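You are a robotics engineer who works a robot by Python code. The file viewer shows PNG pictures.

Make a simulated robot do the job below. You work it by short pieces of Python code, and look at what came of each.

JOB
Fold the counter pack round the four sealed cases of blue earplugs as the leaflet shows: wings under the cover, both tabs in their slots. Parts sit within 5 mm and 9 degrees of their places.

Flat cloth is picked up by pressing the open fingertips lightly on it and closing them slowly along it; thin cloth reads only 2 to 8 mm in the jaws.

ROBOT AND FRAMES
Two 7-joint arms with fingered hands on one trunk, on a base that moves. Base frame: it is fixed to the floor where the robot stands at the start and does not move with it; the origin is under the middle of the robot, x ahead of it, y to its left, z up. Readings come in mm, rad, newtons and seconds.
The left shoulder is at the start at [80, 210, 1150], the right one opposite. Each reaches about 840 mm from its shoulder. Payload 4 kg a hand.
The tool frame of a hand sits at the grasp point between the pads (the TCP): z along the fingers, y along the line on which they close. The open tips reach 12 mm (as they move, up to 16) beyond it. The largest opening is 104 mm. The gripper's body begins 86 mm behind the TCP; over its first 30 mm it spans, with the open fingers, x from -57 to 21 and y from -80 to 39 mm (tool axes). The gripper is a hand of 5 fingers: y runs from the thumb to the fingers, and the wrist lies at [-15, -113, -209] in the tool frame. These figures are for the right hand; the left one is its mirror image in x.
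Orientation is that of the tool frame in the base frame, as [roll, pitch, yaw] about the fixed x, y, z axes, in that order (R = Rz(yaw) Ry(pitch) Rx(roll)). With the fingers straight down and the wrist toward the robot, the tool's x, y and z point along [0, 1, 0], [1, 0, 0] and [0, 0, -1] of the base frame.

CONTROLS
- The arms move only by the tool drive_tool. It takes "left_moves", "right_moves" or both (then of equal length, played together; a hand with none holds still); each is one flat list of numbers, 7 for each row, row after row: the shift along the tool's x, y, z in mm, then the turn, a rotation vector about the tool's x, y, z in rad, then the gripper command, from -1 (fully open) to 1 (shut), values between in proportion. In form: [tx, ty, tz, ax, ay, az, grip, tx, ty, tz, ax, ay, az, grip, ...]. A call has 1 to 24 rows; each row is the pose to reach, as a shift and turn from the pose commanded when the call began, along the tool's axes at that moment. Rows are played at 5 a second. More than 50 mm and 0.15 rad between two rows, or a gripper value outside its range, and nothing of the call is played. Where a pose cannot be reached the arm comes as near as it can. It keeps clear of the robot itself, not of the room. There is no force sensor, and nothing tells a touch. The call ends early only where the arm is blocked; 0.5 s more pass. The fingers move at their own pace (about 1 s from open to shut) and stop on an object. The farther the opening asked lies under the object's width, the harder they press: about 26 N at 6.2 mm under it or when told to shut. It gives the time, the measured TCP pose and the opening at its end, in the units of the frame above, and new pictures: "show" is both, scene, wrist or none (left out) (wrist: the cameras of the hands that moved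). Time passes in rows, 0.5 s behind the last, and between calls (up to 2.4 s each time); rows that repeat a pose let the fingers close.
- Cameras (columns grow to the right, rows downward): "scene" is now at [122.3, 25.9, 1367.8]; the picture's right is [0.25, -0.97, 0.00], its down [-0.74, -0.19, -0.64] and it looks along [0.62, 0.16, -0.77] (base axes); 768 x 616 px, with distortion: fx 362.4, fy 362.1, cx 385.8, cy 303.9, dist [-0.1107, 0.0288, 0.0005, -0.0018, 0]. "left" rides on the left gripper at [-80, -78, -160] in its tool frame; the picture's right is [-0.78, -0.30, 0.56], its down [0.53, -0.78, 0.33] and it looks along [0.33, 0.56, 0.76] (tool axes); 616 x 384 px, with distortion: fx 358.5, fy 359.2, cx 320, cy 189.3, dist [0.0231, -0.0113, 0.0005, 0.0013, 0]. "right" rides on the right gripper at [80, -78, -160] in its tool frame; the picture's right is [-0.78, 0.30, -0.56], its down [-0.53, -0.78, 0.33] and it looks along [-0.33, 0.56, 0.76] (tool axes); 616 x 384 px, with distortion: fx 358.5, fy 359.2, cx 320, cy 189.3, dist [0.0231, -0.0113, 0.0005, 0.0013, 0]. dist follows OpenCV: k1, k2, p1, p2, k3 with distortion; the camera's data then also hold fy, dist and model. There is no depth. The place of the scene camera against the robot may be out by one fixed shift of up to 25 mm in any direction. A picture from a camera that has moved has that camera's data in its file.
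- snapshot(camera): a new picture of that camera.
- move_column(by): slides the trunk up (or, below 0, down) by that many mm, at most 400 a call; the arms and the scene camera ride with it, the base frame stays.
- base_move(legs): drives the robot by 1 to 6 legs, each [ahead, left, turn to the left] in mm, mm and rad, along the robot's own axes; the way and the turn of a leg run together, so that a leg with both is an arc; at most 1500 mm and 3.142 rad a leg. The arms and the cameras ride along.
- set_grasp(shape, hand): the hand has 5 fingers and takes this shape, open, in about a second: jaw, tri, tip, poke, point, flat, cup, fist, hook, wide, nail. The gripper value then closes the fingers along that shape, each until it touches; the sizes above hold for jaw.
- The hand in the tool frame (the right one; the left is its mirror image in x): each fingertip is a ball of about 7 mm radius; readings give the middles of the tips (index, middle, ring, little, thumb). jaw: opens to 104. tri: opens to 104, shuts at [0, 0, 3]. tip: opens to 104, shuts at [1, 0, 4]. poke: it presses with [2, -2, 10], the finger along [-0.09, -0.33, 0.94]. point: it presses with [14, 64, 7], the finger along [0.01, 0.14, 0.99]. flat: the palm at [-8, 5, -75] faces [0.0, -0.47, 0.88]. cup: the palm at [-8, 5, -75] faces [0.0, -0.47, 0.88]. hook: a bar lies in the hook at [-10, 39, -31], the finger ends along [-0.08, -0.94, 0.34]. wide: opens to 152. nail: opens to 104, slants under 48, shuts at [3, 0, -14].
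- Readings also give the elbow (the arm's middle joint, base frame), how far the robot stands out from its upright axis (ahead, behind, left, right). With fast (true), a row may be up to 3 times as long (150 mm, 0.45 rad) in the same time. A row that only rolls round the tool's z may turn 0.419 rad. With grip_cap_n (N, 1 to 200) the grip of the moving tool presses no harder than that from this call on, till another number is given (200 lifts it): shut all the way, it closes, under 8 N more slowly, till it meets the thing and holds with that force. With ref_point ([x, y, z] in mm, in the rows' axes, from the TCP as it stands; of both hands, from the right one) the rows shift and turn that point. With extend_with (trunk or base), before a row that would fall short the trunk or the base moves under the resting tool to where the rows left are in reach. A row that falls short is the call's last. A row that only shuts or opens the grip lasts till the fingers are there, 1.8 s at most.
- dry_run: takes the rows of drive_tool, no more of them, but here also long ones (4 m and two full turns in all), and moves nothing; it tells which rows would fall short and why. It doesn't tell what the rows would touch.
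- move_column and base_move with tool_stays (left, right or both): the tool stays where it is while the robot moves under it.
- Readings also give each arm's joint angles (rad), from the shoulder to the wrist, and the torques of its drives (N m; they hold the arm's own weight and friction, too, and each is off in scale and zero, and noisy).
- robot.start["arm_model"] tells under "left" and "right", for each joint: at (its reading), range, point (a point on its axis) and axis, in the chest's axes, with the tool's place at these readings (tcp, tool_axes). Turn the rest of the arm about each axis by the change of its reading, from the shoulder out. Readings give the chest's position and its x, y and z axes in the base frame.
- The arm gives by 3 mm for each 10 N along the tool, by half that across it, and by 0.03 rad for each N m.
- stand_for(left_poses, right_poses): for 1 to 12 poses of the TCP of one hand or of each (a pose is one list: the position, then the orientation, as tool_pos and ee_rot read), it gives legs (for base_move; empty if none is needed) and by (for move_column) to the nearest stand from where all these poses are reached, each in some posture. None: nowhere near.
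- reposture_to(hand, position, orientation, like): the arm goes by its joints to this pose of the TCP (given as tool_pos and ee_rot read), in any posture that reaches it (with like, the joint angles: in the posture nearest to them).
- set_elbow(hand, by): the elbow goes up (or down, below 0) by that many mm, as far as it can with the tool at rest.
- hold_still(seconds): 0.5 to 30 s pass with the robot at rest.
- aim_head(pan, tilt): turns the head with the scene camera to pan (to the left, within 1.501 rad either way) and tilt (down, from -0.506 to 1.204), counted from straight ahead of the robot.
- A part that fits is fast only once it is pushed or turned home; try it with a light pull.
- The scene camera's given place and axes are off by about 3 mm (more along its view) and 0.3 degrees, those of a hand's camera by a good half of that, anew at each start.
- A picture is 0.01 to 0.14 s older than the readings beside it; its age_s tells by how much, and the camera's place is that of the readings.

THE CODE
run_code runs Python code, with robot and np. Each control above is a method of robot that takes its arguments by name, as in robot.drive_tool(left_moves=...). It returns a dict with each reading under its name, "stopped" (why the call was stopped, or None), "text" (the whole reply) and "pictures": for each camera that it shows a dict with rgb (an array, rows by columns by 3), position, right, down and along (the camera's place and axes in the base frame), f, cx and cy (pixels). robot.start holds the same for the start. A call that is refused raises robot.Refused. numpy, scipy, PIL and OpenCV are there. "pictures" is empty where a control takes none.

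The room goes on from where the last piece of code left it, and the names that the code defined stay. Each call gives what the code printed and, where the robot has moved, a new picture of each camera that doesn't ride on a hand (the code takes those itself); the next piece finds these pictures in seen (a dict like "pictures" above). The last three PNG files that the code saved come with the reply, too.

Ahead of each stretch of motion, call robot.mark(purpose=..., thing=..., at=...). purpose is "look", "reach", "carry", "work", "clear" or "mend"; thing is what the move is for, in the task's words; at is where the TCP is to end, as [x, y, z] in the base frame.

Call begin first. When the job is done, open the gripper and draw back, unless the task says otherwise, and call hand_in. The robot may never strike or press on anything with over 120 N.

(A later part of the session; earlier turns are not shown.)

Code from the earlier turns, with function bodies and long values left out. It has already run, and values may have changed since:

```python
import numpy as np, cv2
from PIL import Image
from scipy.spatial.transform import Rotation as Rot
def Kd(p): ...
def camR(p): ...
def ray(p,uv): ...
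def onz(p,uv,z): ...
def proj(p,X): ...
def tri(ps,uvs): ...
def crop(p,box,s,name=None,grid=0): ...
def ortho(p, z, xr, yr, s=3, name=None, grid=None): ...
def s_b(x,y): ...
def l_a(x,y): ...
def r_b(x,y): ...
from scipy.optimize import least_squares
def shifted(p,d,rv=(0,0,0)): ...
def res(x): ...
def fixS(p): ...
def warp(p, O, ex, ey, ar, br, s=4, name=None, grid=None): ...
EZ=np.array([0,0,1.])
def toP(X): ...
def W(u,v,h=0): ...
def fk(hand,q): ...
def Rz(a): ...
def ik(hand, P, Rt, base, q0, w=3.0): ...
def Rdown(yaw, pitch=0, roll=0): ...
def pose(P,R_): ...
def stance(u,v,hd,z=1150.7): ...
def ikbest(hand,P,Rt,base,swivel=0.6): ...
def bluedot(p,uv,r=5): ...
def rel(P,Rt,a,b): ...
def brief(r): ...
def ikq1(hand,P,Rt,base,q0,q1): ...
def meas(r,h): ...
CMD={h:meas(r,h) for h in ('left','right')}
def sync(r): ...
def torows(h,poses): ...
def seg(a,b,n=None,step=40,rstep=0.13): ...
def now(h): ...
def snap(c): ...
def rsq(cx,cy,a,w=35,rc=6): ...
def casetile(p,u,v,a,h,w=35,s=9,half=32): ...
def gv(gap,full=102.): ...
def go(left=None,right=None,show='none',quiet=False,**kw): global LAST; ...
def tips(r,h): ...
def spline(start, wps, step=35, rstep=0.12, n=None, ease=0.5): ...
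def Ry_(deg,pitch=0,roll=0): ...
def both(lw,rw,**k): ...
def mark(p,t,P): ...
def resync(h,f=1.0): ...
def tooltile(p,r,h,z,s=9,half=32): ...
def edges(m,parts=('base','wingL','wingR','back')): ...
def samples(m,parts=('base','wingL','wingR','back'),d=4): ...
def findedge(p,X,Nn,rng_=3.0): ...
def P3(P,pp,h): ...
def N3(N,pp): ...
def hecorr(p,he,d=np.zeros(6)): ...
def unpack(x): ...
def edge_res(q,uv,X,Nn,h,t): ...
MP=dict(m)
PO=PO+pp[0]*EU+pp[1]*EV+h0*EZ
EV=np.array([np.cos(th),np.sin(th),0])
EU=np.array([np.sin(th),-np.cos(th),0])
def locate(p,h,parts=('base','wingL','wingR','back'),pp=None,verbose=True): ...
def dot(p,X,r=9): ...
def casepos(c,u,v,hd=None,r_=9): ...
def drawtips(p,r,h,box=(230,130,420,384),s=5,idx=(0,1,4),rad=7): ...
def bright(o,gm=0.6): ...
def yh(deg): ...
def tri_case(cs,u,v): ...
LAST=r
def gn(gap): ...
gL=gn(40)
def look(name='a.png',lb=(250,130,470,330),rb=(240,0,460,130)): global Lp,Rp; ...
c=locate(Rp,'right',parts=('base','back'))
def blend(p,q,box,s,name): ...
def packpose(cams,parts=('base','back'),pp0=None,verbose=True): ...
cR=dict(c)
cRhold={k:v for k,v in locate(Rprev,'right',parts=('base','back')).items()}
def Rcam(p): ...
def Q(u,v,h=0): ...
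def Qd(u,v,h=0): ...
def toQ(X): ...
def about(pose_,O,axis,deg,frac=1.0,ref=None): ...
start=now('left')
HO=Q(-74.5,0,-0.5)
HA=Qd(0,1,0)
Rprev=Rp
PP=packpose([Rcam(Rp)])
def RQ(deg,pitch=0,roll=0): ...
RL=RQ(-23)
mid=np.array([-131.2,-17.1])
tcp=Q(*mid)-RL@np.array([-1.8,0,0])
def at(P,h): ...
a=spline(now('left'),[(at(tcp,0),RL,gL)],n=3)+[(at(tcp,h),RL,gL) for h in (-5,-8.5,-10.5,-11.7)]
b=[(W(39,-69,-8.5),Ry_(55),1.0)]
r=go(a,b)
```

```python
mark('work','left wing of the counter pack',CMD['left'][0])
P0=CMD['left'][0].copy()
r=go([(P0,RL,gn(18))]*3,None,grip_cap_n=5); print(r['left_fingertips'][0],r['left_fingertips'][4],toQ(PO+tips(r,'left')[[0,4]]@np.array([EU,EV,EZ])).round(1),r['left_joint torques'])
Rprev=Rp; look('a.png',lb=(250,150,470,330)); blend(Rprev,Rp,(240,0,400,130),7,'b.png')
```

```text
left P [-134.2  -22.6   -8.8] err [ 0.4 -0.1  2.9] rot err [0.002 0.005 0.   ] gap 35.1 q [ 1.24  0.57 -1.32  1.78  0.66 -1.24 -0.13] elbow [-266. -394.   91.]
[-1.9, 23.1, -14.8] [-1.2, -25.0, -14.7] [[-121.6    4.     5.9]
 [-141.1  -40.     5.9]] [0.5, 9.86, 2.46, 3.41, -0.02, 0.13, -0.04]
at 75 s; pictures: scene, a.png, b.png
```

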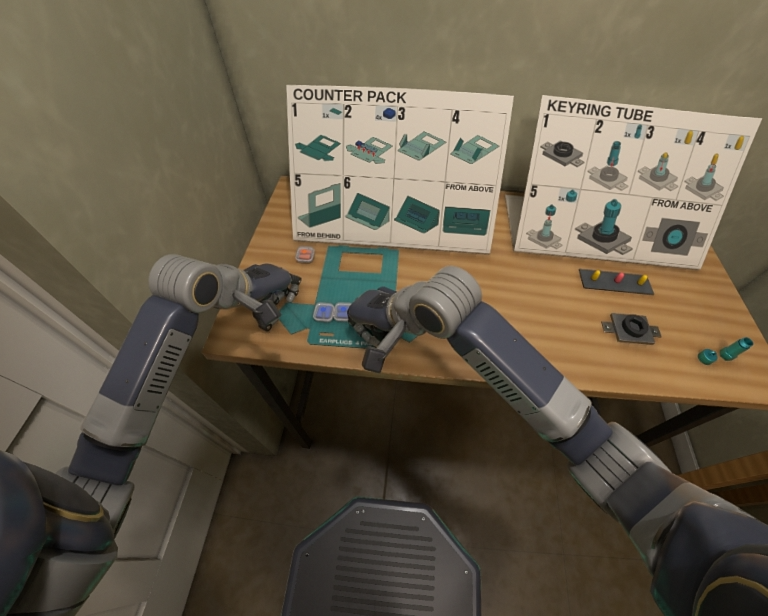

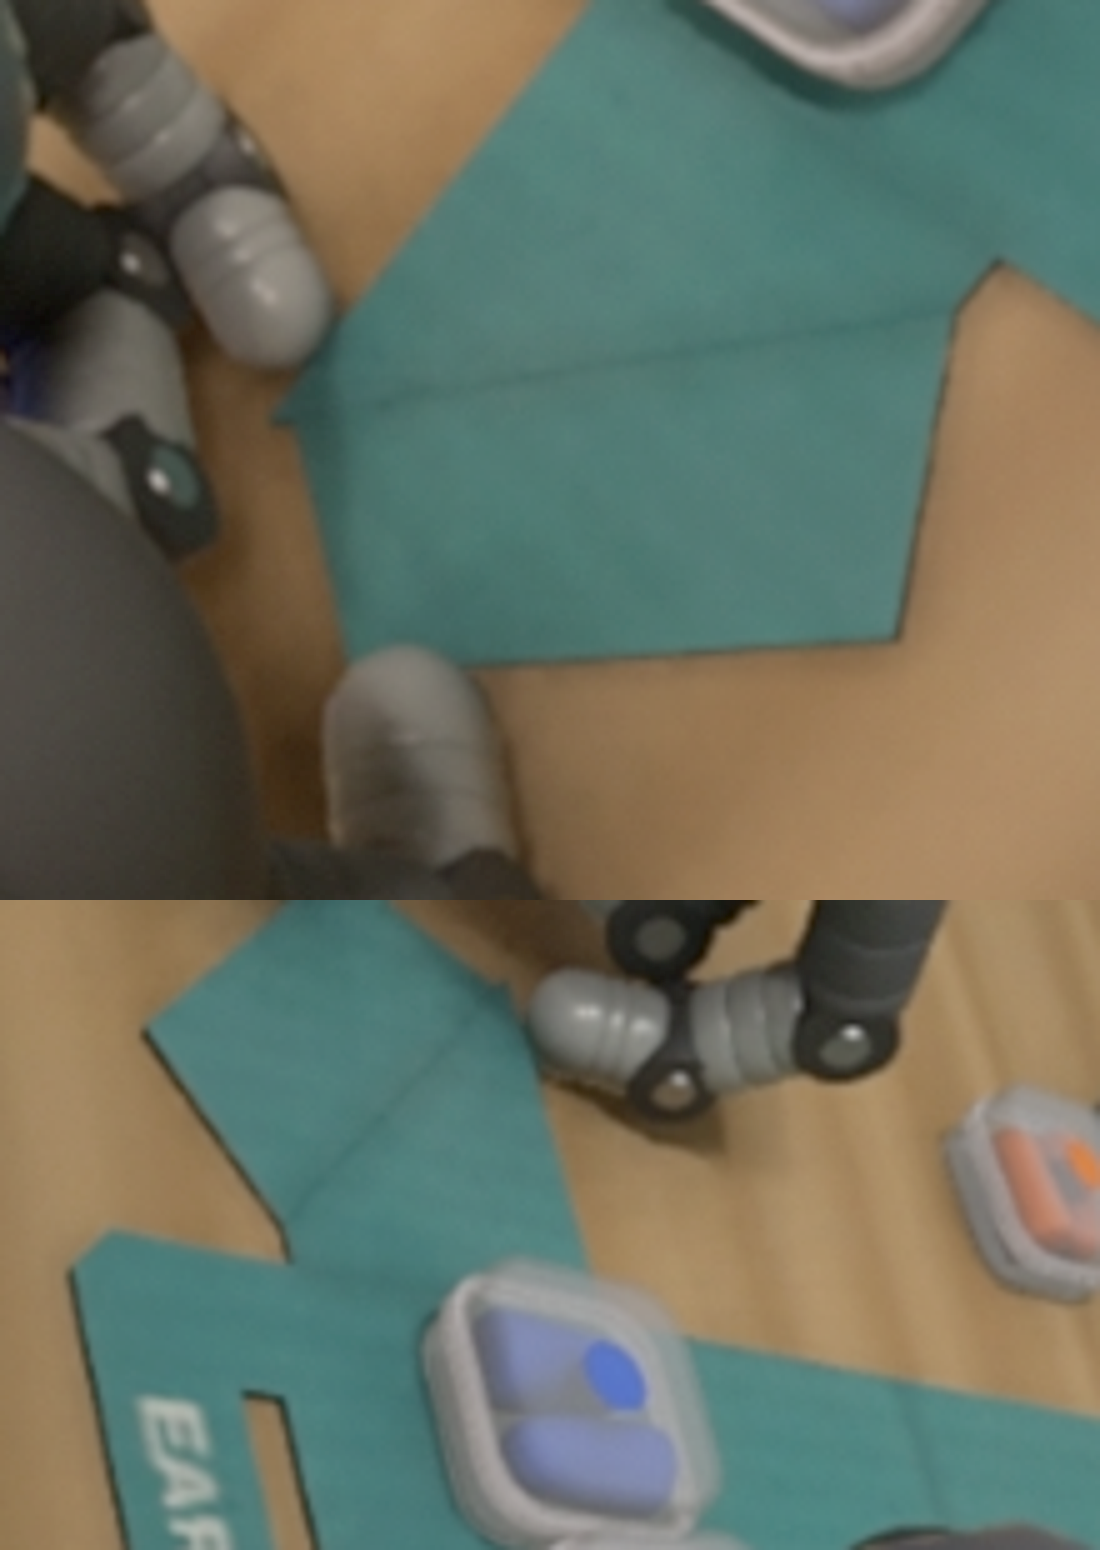

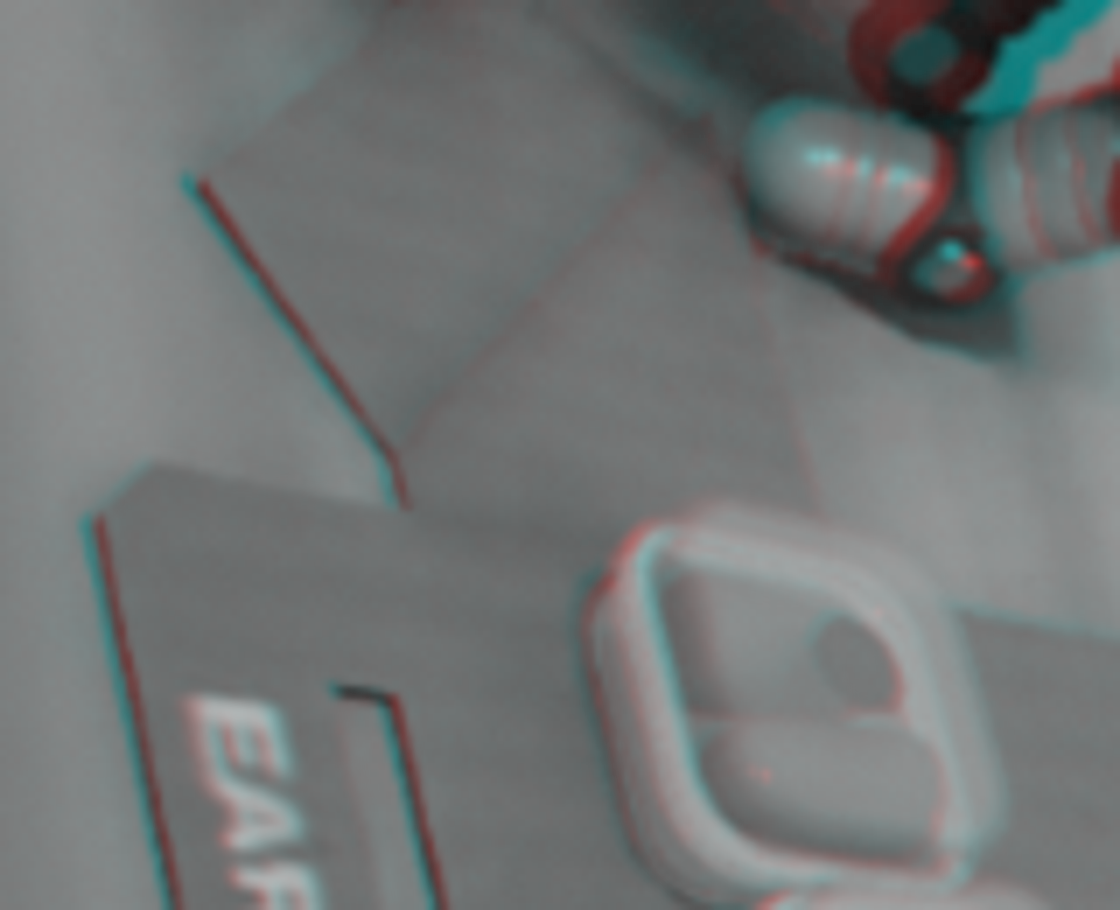

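```python
PP=packpose([Rcam(Rp)])
start=(at(P0,-10.3),RL,gn(18)); HO=Q(-74.5,0,-0.5); HA=Qd(0,1,0)
a=[about(start,HO,HA,dg) for dg in (1,4,8,12)]
r=go(a,None); print(r['left_fingertips'][0],r['left_fingertips'][4],tips(r,'left')[[0,4]].round(1))
Rprev=Rp; look('a.png',lb=(250,150,470,330)); blend(Rprev,Rp,(240,0,400,130),7,'b.png')
```

```text
pack [-2.3 -0.7] 1.36 [76] 0.27
left P [-136.6  -24.     2.7] err [-1.3 -1.4  0.7] rot err [0.003 0.003 0.001] gap 33.1 q [ 1.13  0.65 -1.37  1.84  0.46 -1.35  0.01] elbow [-276. -370.  105.]
[-2.0, 23.8, -13.5] [-1.2, -25.0, -14.7] [[-123.6   -2.4   13.5]
 [-141.2  -47.7   18.9]]
at 77 s; pictures: scene, a.png, b.png
```

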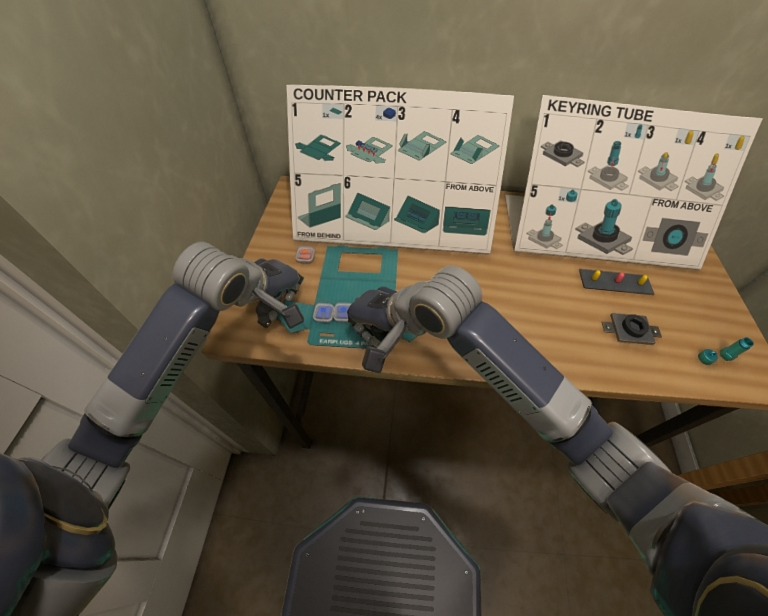

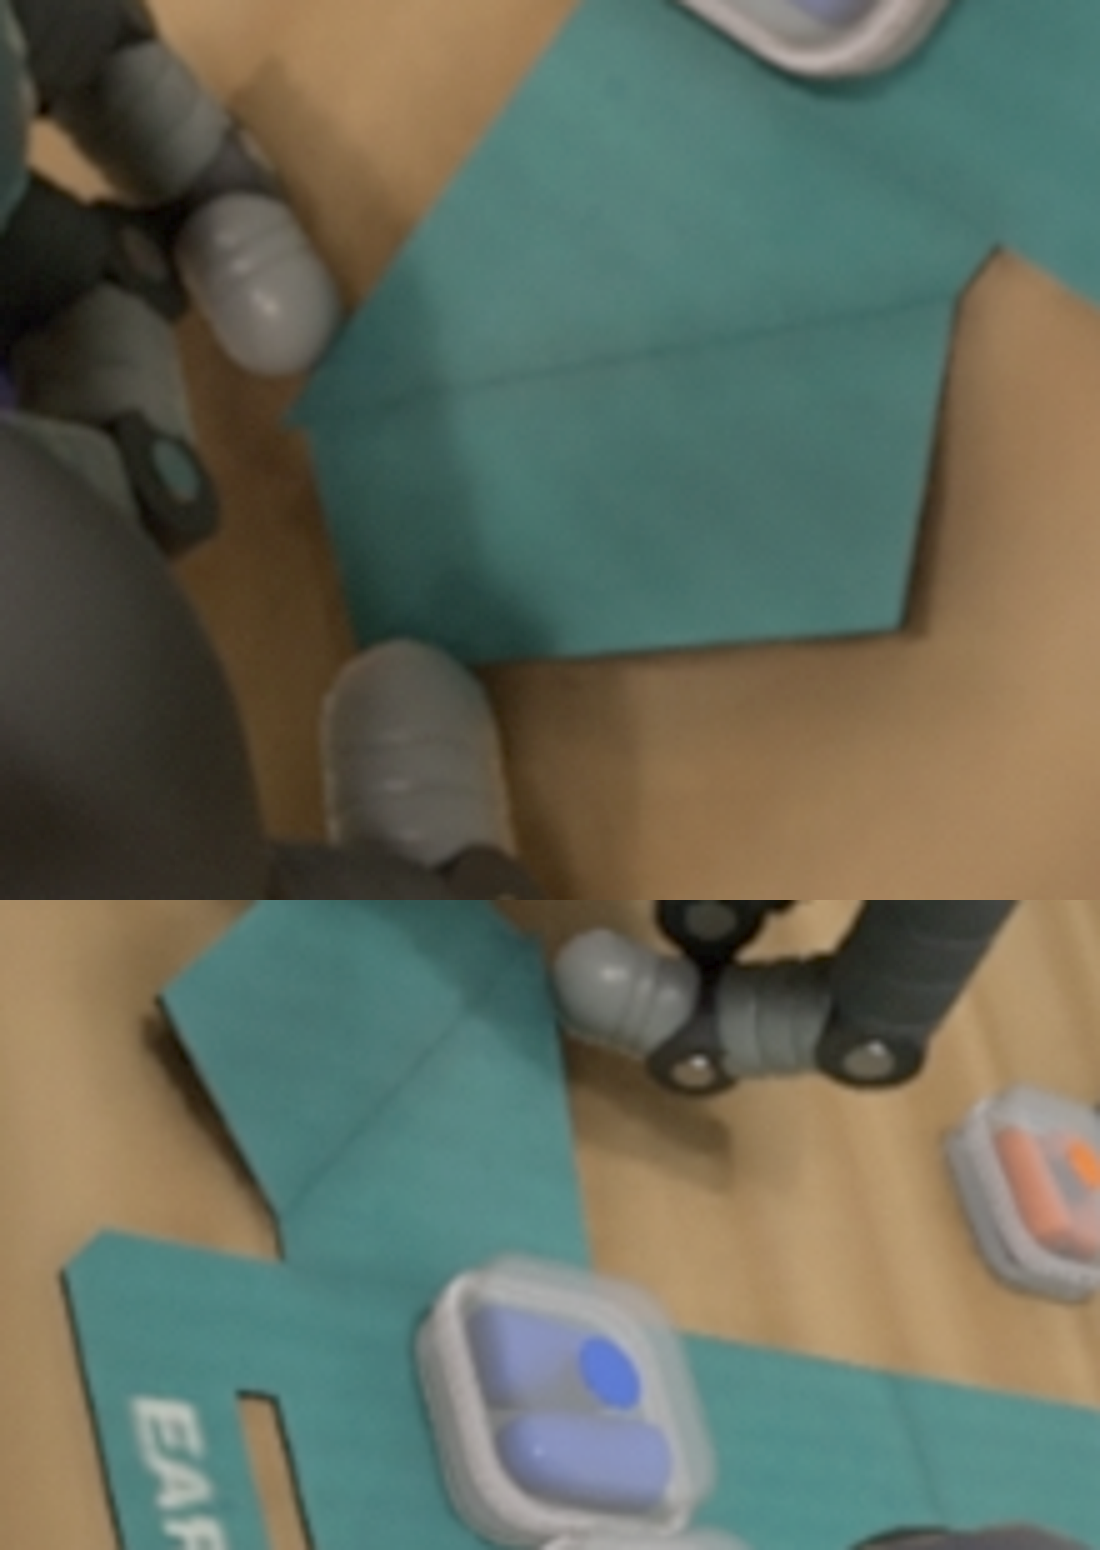

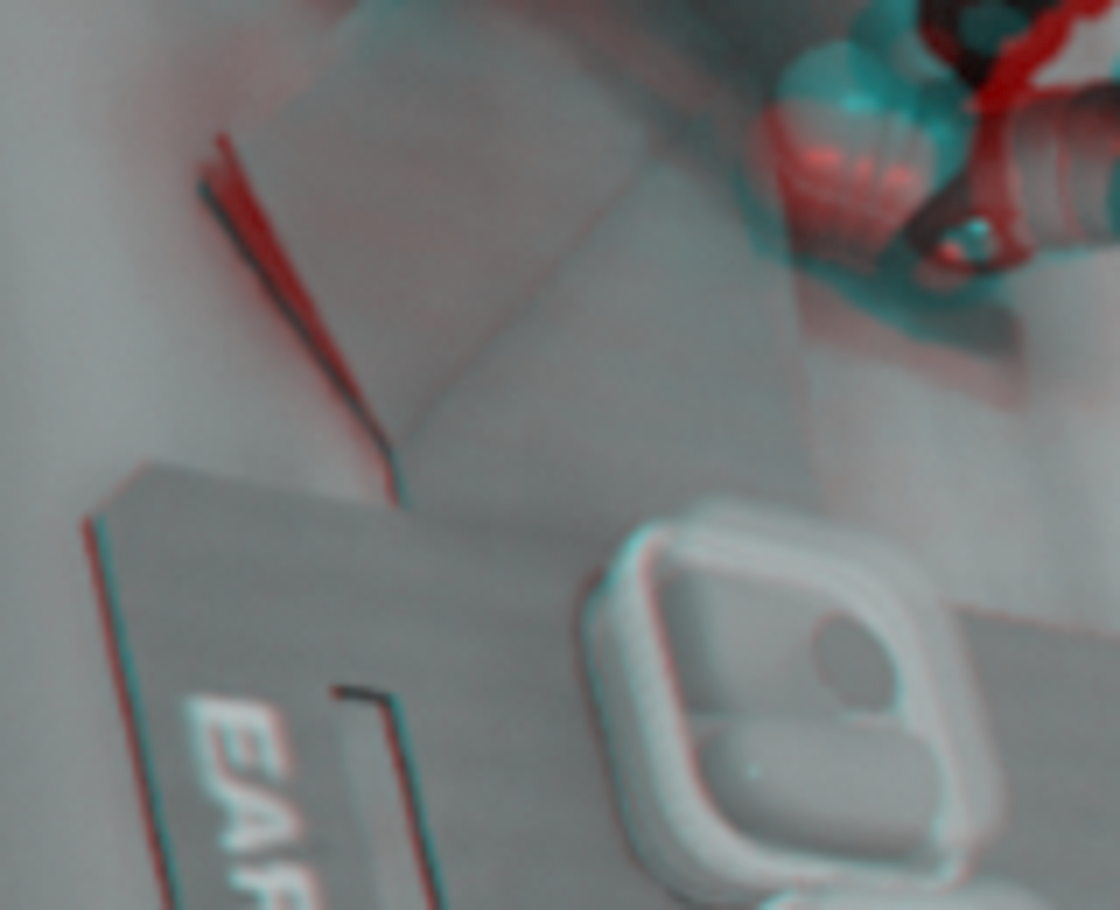

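```python
SPH=np.array([[87,-90,-175,30],[55,-88,-172,14],[25,-85,-170,14],[-15,-113,-209,56],[-15,-71,-153,45],[-15,-35,-112,36],[-15,8,-88,32],[0,-50,-72,23],[0,-52,-42,14],[3,38,-72,14],[0,48,-40,11],[-25,25,-50,18],[-42,15,-58,15]],float)
def hs(h,p):
    S=SPH.copy(); 
    if h=='left': S[:,0]*=-1
    return p[0]+S[:,:3]@p[1].T,S[:,3]
def clear(pl_,pr_):
    a,ra=hs('left',pl_); b,rb=hs('right',pr_); d=np.linalg.norm(a[:,None]-b[None],axis=2)-ra[:,None]-rb[None]; i=np.unravel_index(d.argmin(),d.shape); return round(d.min()),tuple(int(k) for k in i)
def BASE(): 
    x,y,hd=LAST['robot x, y, heading']; return (x,y,hd,LAST['chest position'][2])
def chk(h,poses,every=1):
    q=np.array(LAST[h+'_joint angles'])
    for p in poses[::every]+[poses[-1]]:
        q,e,pts=ik(h,p[0],p[1],BASE(),q,1.0); o='right' if h=='left' else 'left'
        cl=clear(p,now(o)) if h=='left' else clear(now(o),p)
        print(toQ(p[0]).round(),'z',(p[1][:,2]@np.c_[EU,EV,EZ]).round(2),'q',q.round(2),'e',round(e,1),'elb',toP(pts[3]).round(),'clear',cl)
def wingpose(start,HO,HA,dg,tau,zc=-7.2,xc=-1.6):
    p=about(start,HO,HA,dg); C_=p[0]+p[1]@np.array([xc,0,zc]); ax=p[1][:,1]*np.sign(p[1][:,1]@HA)
    return about(p,C_,ax,-tau)
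startL=start
pl1=[wingpose(startL,HO,HA,dg,ta) for dg,ta in ((17,1),(24,3),(32,7),(40,12),(48,19),(55,25))]
pl2=[wingpose(startL,HO,HA,dg,ta) for dg,ta in ((62,32),(70,41),(78,50),(86,59),(93,67),(98,73))]
chk('left',pl1+pl2)
print(robot.dry_run(left_moves=torows('left',pl1+pl2))['text'])
```

```text
[-133.  -19.    7.] z [-0.28 -0.01 -0.96] q [ 1.09  0.66 -1.38  1.86  0.4  -1.41  0.05] e 0.0 elb [-279. -354.  110.] clear (56, (0, 0))
[-131.  -19.   14.] z [-0.36 -0.03 -0.93] q [ 1.01  0.71 -1.38  1.86  0.34 -1.49  0.1 ] e 0.0 elb [-281. -335.  118.] clear (44, (0, 0))
[-128.  -19.   22.] z [-0.43 -0.06 -0.9 ] q [ 0.91  0.75 -1.37  1.84  0.31 -1.58  0.15] e 0.0 elb [-281. -313.  127.] clear (36, (0, 0))
[-124.  -19.   28.] z [-0.48 -0.09 -0.87] q [ 0.83  0.8  -1.35  1.82  0.3  -1.66  0.19] e 0.0 elb [-277. -292.  136.] clear (30, (0, 4))
[-119.  -20.   34.] z [-0.5  -0.14 -0.86] q [ 0.75  0.83 -1.32  1.79  0.32 -1.74  0.23] e 0.0 elb [-271. -275.  142.] clear (18, (0, 4))
[-114.  -20.   39.] z [-0.51 -0.17 -0.84] q [ 0.69  0.86 -1.29  1.75  0.33 -1.8   0.26] e 0.0 elb [-264. -260.  148.] clear (8, (0, 4))
[-109.  -20.   43.] z [-0.51 -0.21 -0.83] q [ 0.63  0.88 -1.26  1.72  0.34 -1.85  0.3 ] e 0.0 elb [-257. -249.  152.] clear (1, (0, 4))
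[-101.  -21.   47.] z [-0.5  -0.26 -0.83] q [ 0.57  0.9  -1.22  1.68  0.36 -1.89  0.34] e 0.0 elb [-248. -238.  156.] clear (-3, (0, 4))
[-94. -21.  49.] z [-0.47 -0.3  -0.83] q [ 0.52  0.91 -1.19  1.64  0.37 -1.93  0.39] e 0.0 elb [-240. -229.  158.] clear (-5, (0, 4))
[-86. -21.  51.] z [-0.45 -0.34 -0.83] q [ 0.48  0.92 -1.16  1.61  0.38 -1.96  0.45] e 0.0 elb [-231. -222.  160.] clear (-5, (0, 4))
[-79. -22.  51.] z [-0.43 -0.36 -0.83] q [ 0.44  0.92 -1.14  1.58  0.38 -1.99  0.5 ] e 0.0 elb [-224. -218.  160.] clear (-3, (0, 4))
[-74. -22.  51.] z [-0.4  -0.37 -0.84] q [ 0.42  0.92 -1.13  1.57  0.37 -2.    0.54] e 0.0 elb [-219. -216.  160.] clear (-1, (0, 4))
[-74. -22.  51.] z [-0.4  -0.37 -0.84] q [ 0.42  0.92 -1.13  1.57  0.37 -2.    0.54] e 0.0 elb [-219. -216.  160.] clear (-1, (0, 4))
every row is in reach
left fingertips at the last pose, as now bent (base frame): [[490.0, 383.0, 855.0], [484.0, 372.0, 903.0], [482.0, 383.0, 917.0], [481.0, 392.0, 926.0], [449.0, 365.0, 874.0]]
at 77 s; pictures: scene
```

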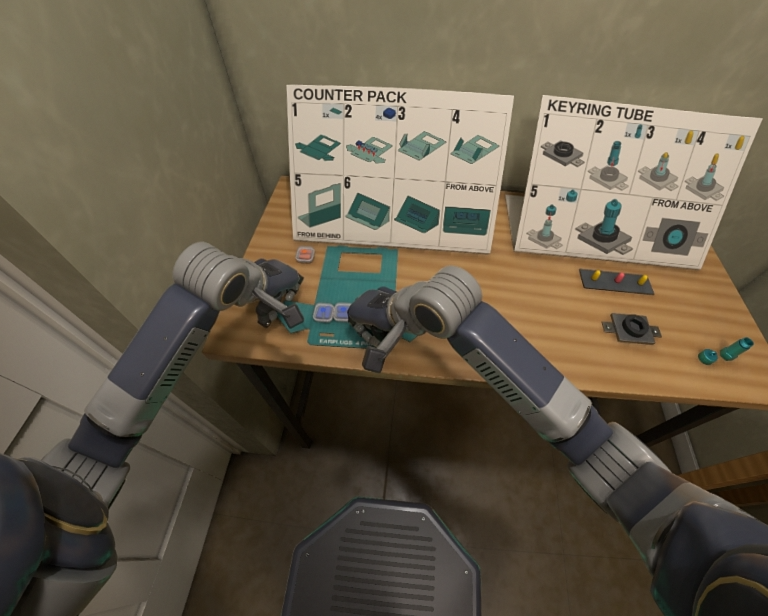

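```python
pl1=[wingpose(startL,HO,HA,dg,ta) for dg,ta in ((17,1),(24,5),(32,11),(40,19),(48,27),(55,34))]
pl2=[wingpose(startL,HO,HA,dg,ta) for dg,ta in ((62,42),(70,51),(78,60),(86,69),(93,77),(98,83))]
chk('left',pl1+pl2,3)
mark('work','left wing of the counter pack',pl2[-1][0])
r=go(pl1,None); print(r['left_fingertips'][0],r['left_fingertips'][4],tips(r,'left')[[0,4]].round(1))
Rprev=Rp; look('a.png',lb=(230,130,500,330),rb=(230,0,480,160))
```

```text
[-133.  -19.    7.] z [-0.28 -0.01 -0.96] q [ 1.09  0.66 -1.38  1.86  0.4  -1.41  0.05] e 0.0 elb [-279. -354.  110.] clear (56, (0, 0))
[-124.  -20.   28.] z [-0.37 -0.13 -0.92] q [ 0.86  0.8  -1.3   1.8   0.42 -1.63  0.19] e 0.0 elb [-281. -298.  135.] clear (45, (0, 4))
[-108.  -21.   42.] z [-0.36 -0.26 -0.9 ] q [ 0.69  0.88 -1.2   1.71  0.48 -1.79  0.32] e 0.0 elb [-266. -259.  151.] clear (30, (0, 4))
[-85. -22.  50.] z [-0.29 -0.36 -0.89] q [ 0.56  0.91 -1.13  1.63  0.5  -1.9   0.5 ] e 0.0 elb [-246. -234.  158.] clear (27, (0, 4))
[-73. -22.  50.] z [-0.24 -0.38 -0.89] q [ 0.51  0.91 -1.1   1.61  0.49 -1.93  0.6 ] e 0.0 elb [-236. -228.  157.] clear (28, (0, 4))
left P [-115.2  -24.4   39.3] err [ 0.  -0.7  0.7] rot err [-0.005  0.    -0.   ] gap 32.5 q [ 0.72  0.85 -1.22  1.74  0.44 -1.76  0.27] elbow [-272. -275.  147.]
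[-2.0, 23.8, -13.5] [-1.2, -25.0, -14.7] [[-1.036e+02  1.000e-01  4.350e+01]
 [-1.135e+02 -4.490e+01  5.980e+01]]
at 78 s; pictures: scene, a.png
```

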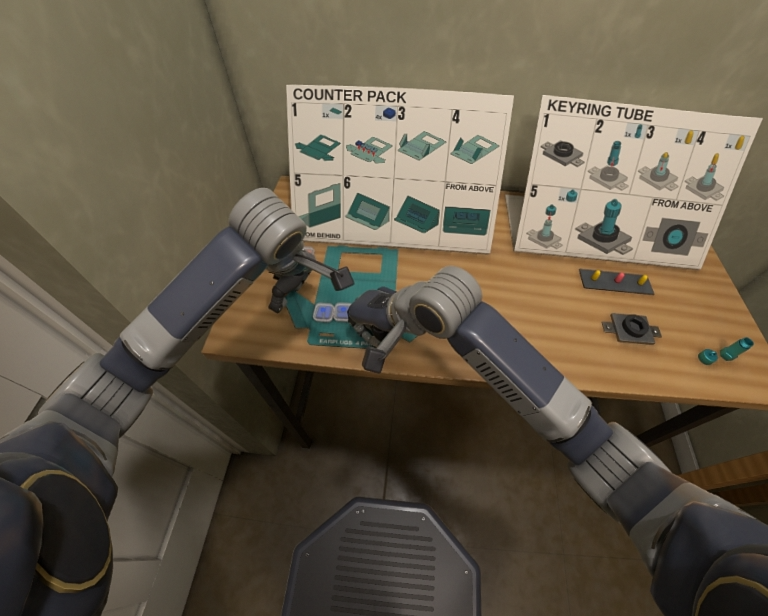

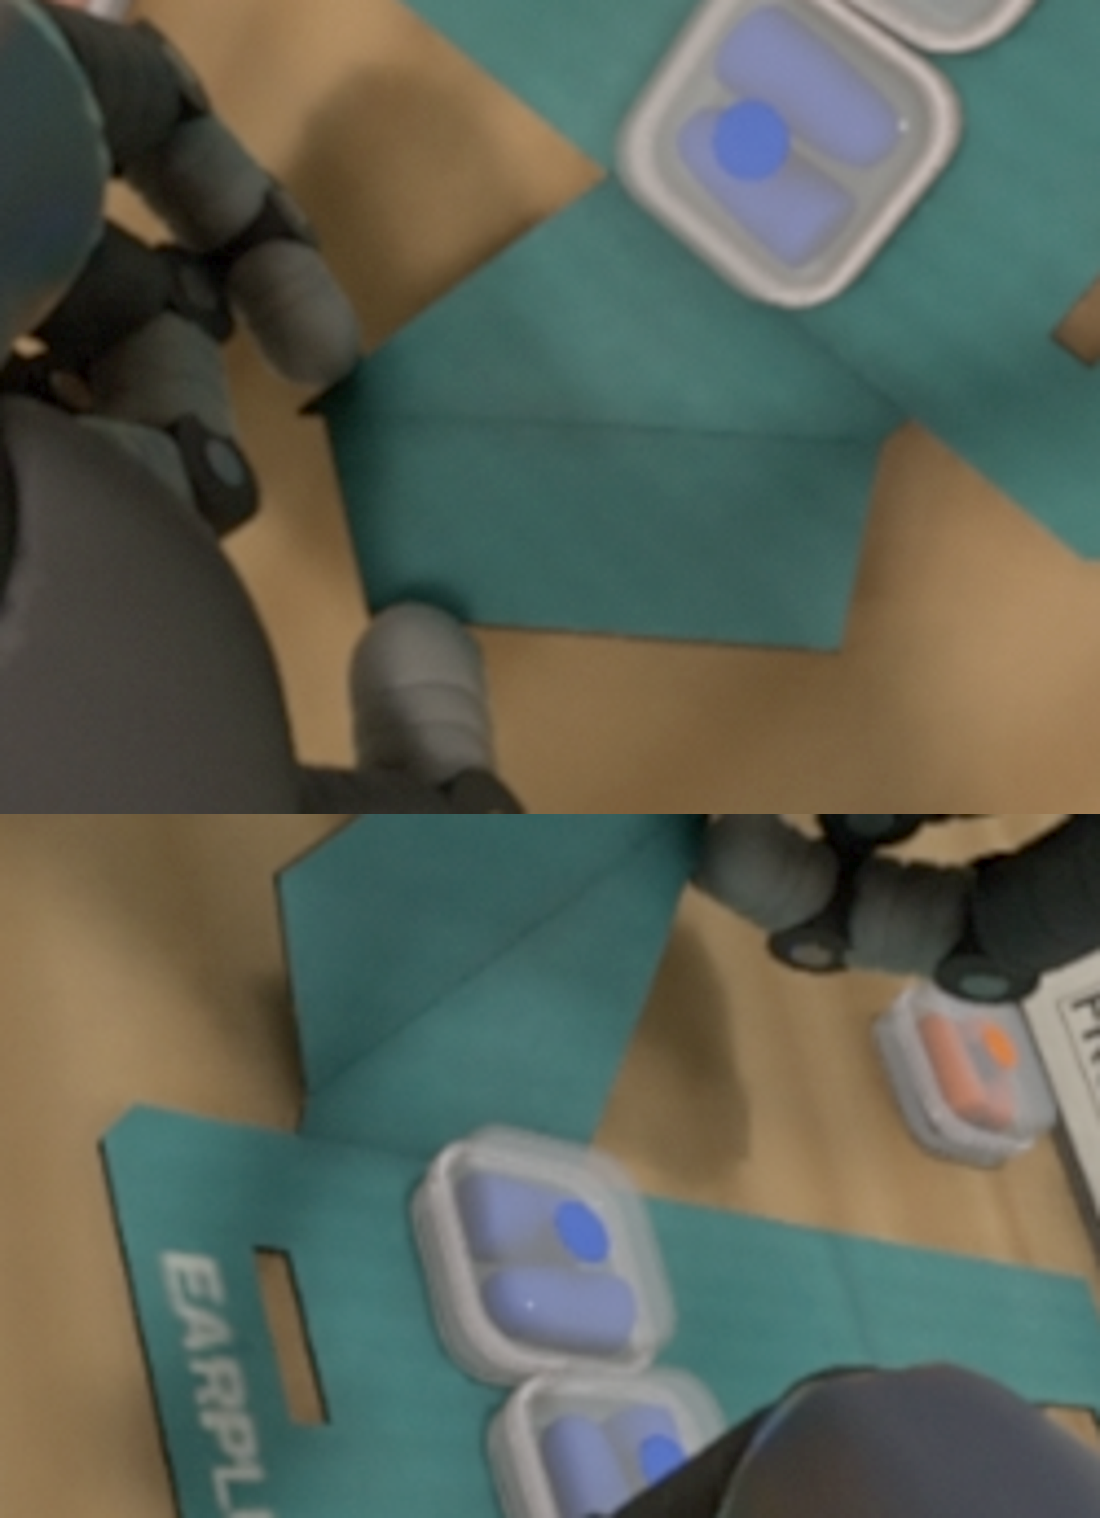

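```python
HU=74.3; HV=0.8; BK=66.2
def rot_about(X,O,ax,deg):
    return np.array(O)+Rot.from_rotvec(np.array(ax)/np.linalg.norm(ax)*np.radians(deg)).apply(np.array(X,float)-O)
def wing3(s,w,f):
    Wg=np.array([[HU,0,0],[132.6,0,0],[131.3,-3,0],[81.3,-53.5,0],[HU,-53.5,0]],float)
    F=np.array([[131.3,-3,0],[144.4,-28.3,0],[105.4,-67.3,0],[81.3,-53.5,0]],float)
    F=rot_about(F,F[0],F[3]-F[0],f)
    Wg=rot_about(Wg,[HU,0,0],[0,-1,0],w); F=rot_about(F,[HU,0,0],[0,-1,0],w)
    return Wg*[s,1,1],F*[s,1,1]
def back3(b,c):
    Bk=np.array([[-75,HV,0],[75,HV,0],[75,BK,0],[-75,BK,0]],float)
    Cv=np.array([[-75,BK,0],[75,BK,0],[75,154,0],[53.5,154,0],[51.5,157.5,0],[31.5,157.5,0],[30,154,0],[-30,154,0],[-31.5,157.5,0],[-51.5,157.5,0],[-53.5,154,0],[-75,154,0]],float)
    Wn=np.array([[-42.9,85.5,0],[42.9,85.5,0],[42.9,137,0],[-42.9,137,0]],float)
    Cv=rot_about(Cv,[0,BK,0],[1,0,0],c); Wn=rot_about(Wn,[0,BK,0],[1,0,0],c)
    return [rot_about(X,[0,HV,0],[1,0,0],b) for X in (Bk,Cv,Wn)]
def base3():
    B_=np.array([[-74,HV,0],[-74,-78.6,0],[-68,-84.6,0],[68,-84.6,0],[74,-78.6,0],[74,HV,0]],float)
    S=np.array([[29.1,-59.3,0],[54.8,-59.3,0],[54.8,-65.5,0],[29.1,-65.5,0]],float)
    return [B_,S,S*[-1,1,1]]
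def QX(X): X=np.array(X,float).reshape(-1,3); return P3(X[:,:2],PP,0)+X[:,2:3]*EZ
def overlay(c,polys,box,s,name=None,gm=0.7):
    o=bright(np.array(crop(c,box,s)),gm)
    for X in polys:
        Y=np.concatenate([np.linspace(X[i],X[(i+1)%len(X)],8) for i in range(len(X))]); Wd=QX(Y)
        if ((Wd-c['position'])@np.array(c['along'])).min()<20: continue
        uv=(proj(c,Wd)+0.5-np.array(box[:2]))*s
        cv2.polylines(o,[np.round(uv*8).astype(np.int32)],True,(255,255,0),1,cv2.LINE_AA,3)
    if name: Image.fromarray(o).save(name)
    return o
print(wing3(-1,90,90)[1].round(1))
pl2=[wingpose(startL,HO,HA,dg,ta) for dg,ta in ((62,41),(70,49),(78,57),(86,65),(93,73),(98,78),(100,80))]
chk('left',pl2[-1:])
r=go(pl2,None); print(r['left_fingertips'][0],r['left_fingertips'][4],tips(r,'left')[[0,4]].round(1))
Lp=snap('left'); Rp=snap('right'); PP=packpose([Rcam(Rp)]); cL=locate(Lp,'left',('base','back'))
overlay(cL,base3()+list(wing3(-1,100,0)),(200,60,560,340),3.5,'a.png'); overlay(Rcam(Rp),base3()+list(wing3(-1,100,0)),(230,0,480,160),5,'b.png');
```

```text
[[-74.3  -3.   57. ]
 [-47.2  -9.2  50.8]
 [-47.5 -48.4  12. ]
 [-74.3 -53.5   7. ]]
[-71. -22.  50.] z [-0.32 -0.38 -0.87] q [ 0.46  0.92 -1.12  1.58  0.43 -1.97  0.59] e 0.0 elb [-227. -220.  160.] clear (13, (0, 4))
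[-71. -22.  50.] z [-0.32 -0.38 -0.87] q [ 0.46  0.92 -1.12  1.58  0.43 -1.97  0.59] e 0.0 elb [-227. -220.  160.] clear (13, (0, 4))
left P [-72.5 -25.   50.6] err [ 0.3 -0.7  0.4] rot err [0.005 0.002 0.004] gap 31.4 q [ 0.44  0.92 -1.1   1.57  0.43 -1.97  0.58] elbow [-223. -226.  160.]
[-2.1, 23.2, -14.0] [-2.0, -23.3, -15.1] [[-68.1   1.7  53.2]
 [-63.8 -40.7  71.8]]
pack [-2.9 -1.1] 2.0 [66] 0.29
locate n 70 d [-1.1  0.1  0.6] [ 0.1 -0.2 -0. ] rms 0.22
at 80 s; pictures: scene, a.png, b.png
```

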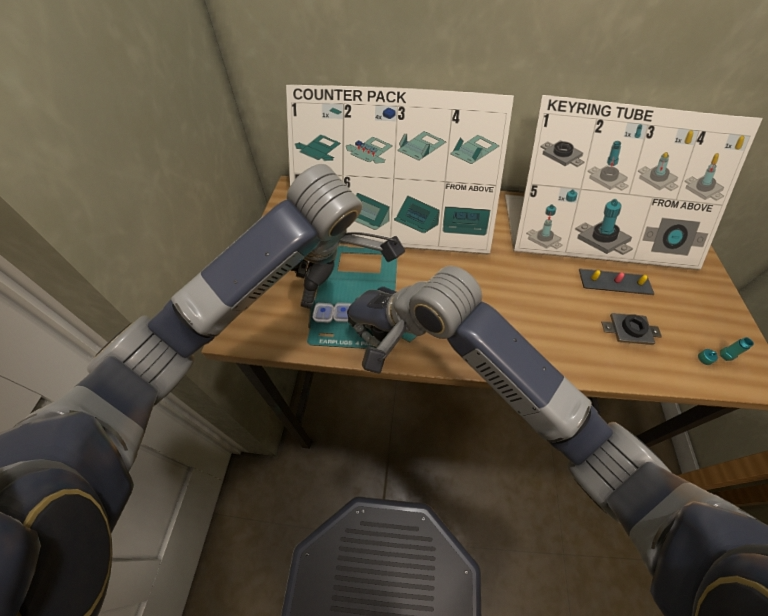

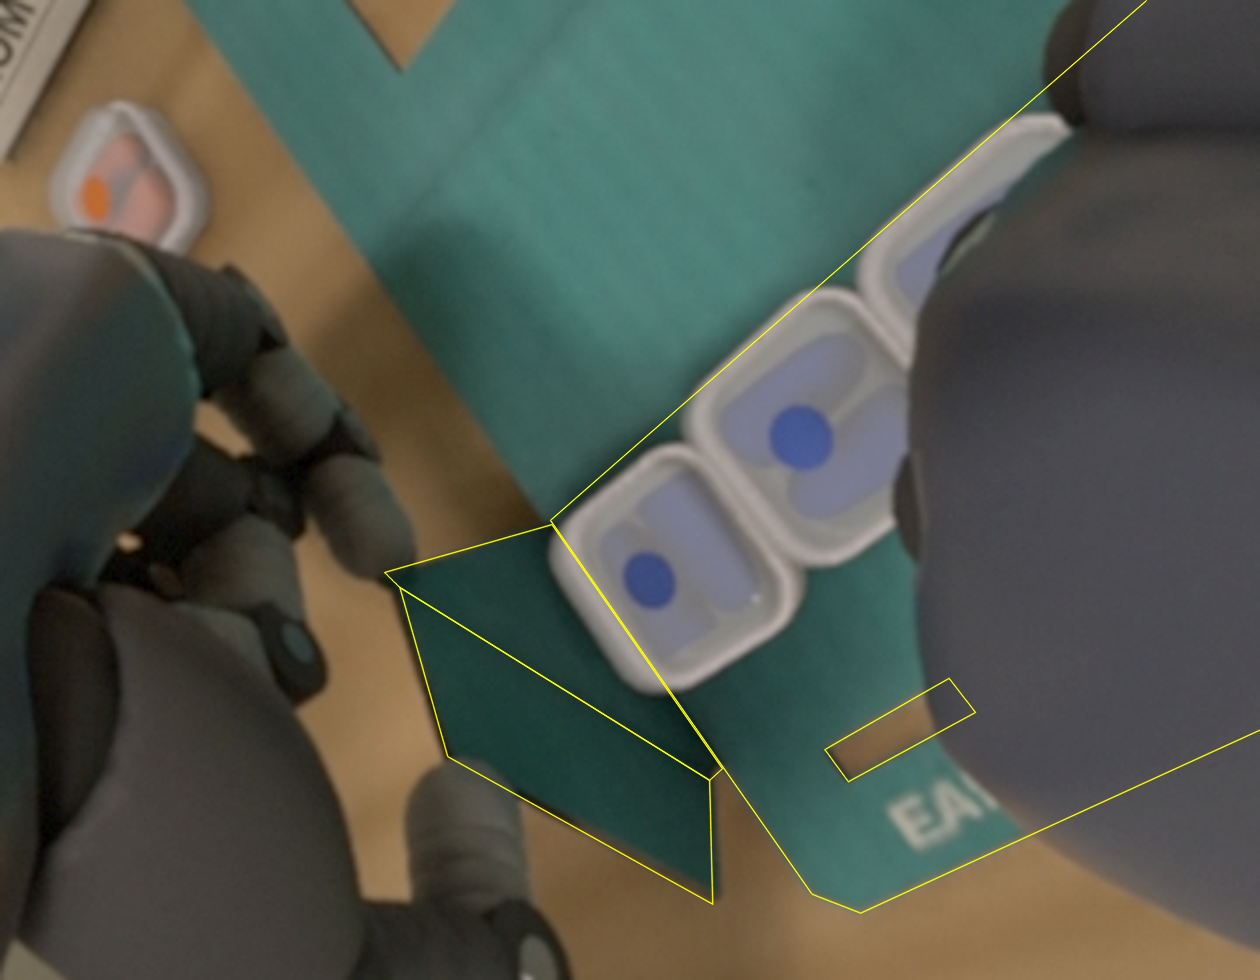

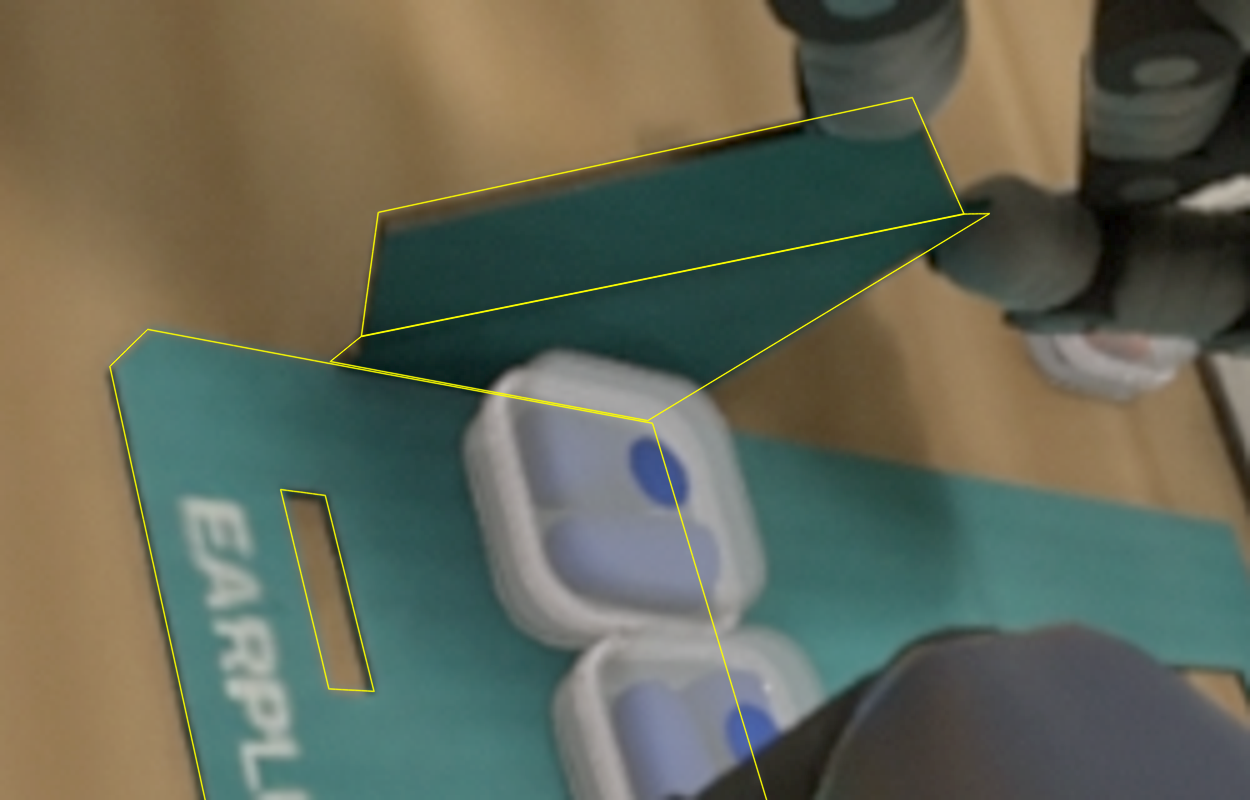

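```python
p=now('left')
r=go([(p[0],p[1],gn(43))],None); print(r['left_fingertips'][0],r['left_fingertips'][4])
Lp=snap('left'); Rp=snap('right'); PP=packpose([Rcam(Rp)]); cL=locate(Lp,'left',('base','back'))
overlay(cL,base3()+list(wing3(-1,90,0)),(200,60,560,340),3.5,'a.png'); overlay(Rcam(Rp),base3()+list(wing3(-1,90,0)),(230,0,480,160),5,'b.png');
```

```text
left P [-72.5 -25.3  50.5] err [ 0.3 -1.   0.3] rot err [0.004 0.001 0.006] gap 42.8 q [ 0.44  0.92 -1.1   1.57  0.43 -1.97  0.58] elbow [-223. -226.  160.]
[-0.6, 29.2, -14.5] [-0.8, -28.9, -15.9]
pack [-3.  -1.1] 2.02 [70] 0.3
locate n 76 d [-1.2  0.1  0.6] [ 0.1 -0.   0. ] rms 0.21
at 81 s; pictures: scene, a.png, b.png
```

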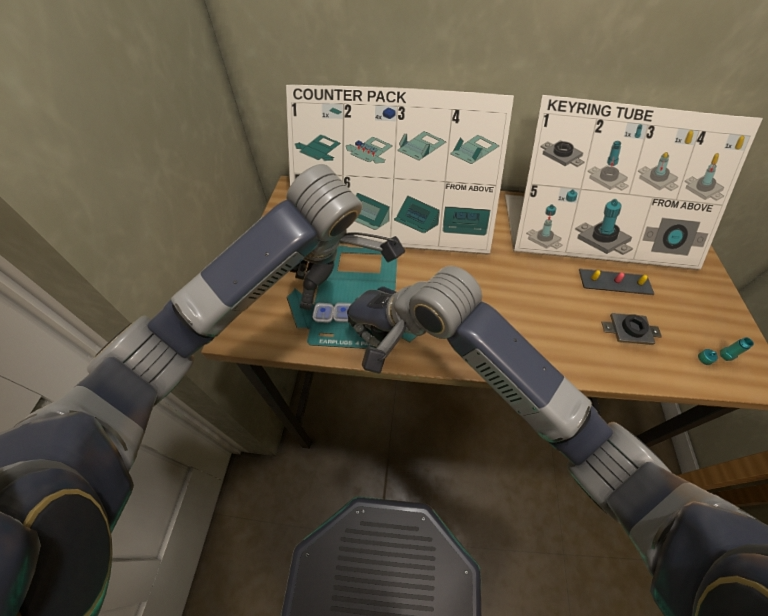

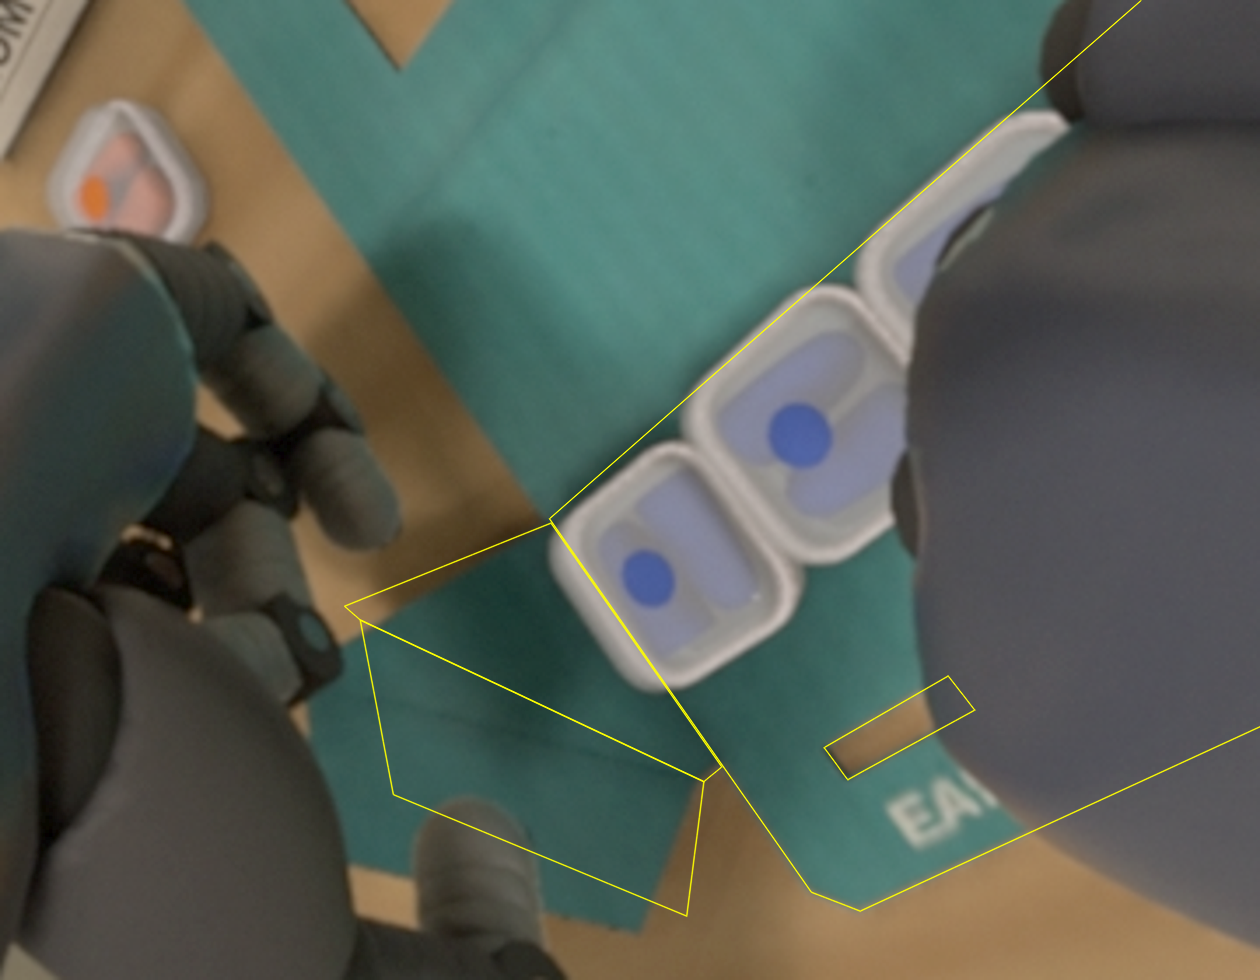

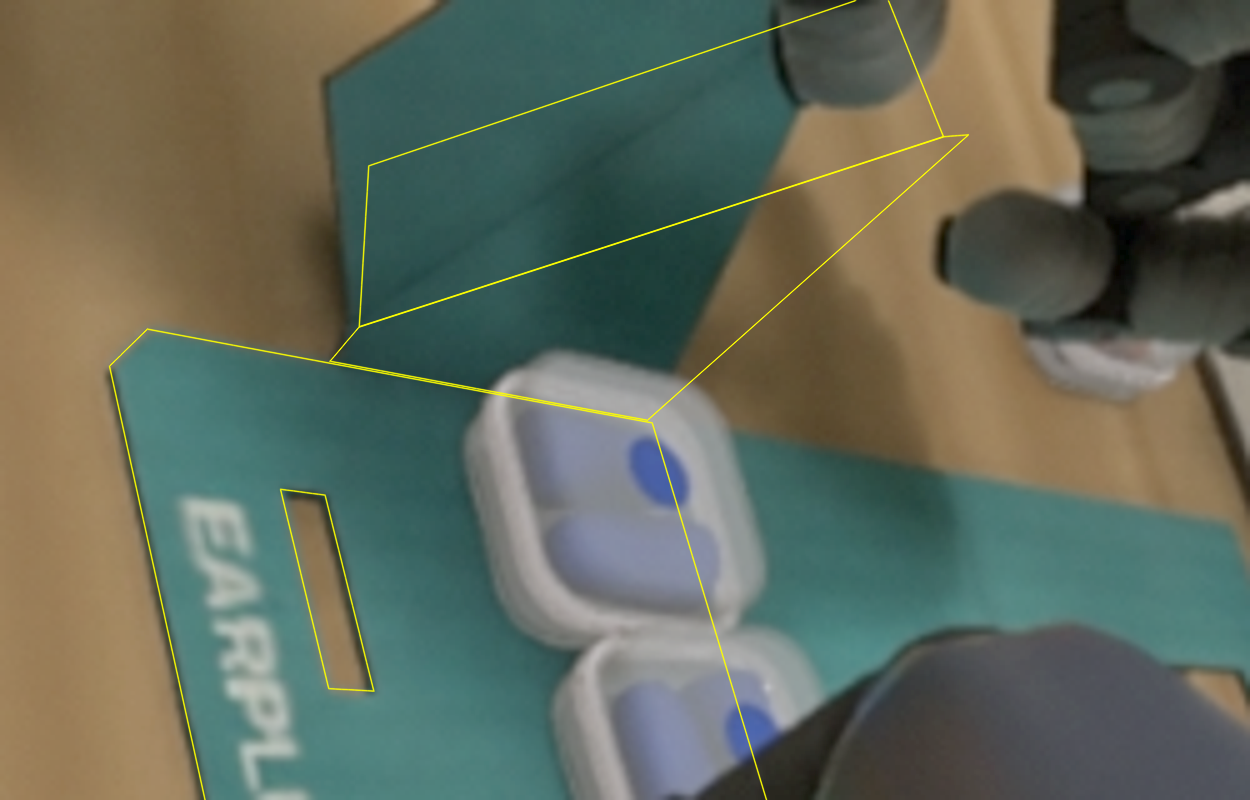

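```python
def fitwing(s,obs,x0=(70,0)):
    # obs: (cam,'W'/'F',index,uv) corner, or (cam,'W'/'F',(i,j),uv) point on edge
    def f(x):
        Wg,F=wing3(s,*x); r_=[]
        for c,k,i,uv in obs:
            X=Wg if k=='W' else F
            if isinstance(i,tuple):
                a,b=proj(c,QX(X[list(i)])); t=(b-a)/np.linalg.norm(b-a); d=np.array(uv)-a; r_.append(t[0]*d[1]-t[1]*d[0])
            else: r_+=list(proj(c,QX(X[i]))[0]-uv)
        return np.array(r_)
    o=least_squares(f,x0); return o.x.round(1),o.fun.round(1)
def px(box,s,x,y): return (box[0]+x/s-0.5,box[1]+y/s-0.5)
bl=(200,60,560,340); br=(230,0,480,160); cRr=Rcam(Rp)
print(fitwing(-1,[(cL,'F',2,px(bl,3.5,640,934)),(cL,'F',(1,2),px(bl,3.5,352,864)),(cL,'W',(0,1),px(bl,3.5,343,645)),(cRr,'F',2,px(br,5,328,80)),(cRr,'W',(0,1),px(br,5,793,115))]))
```

```text
(array([61.5,  4.2]), array([-0. ,  0.5, -0.5, -0.4, -0.1,  0.5,  0.1]))
at 81 s; pictures: none, as the robot has not moved
```

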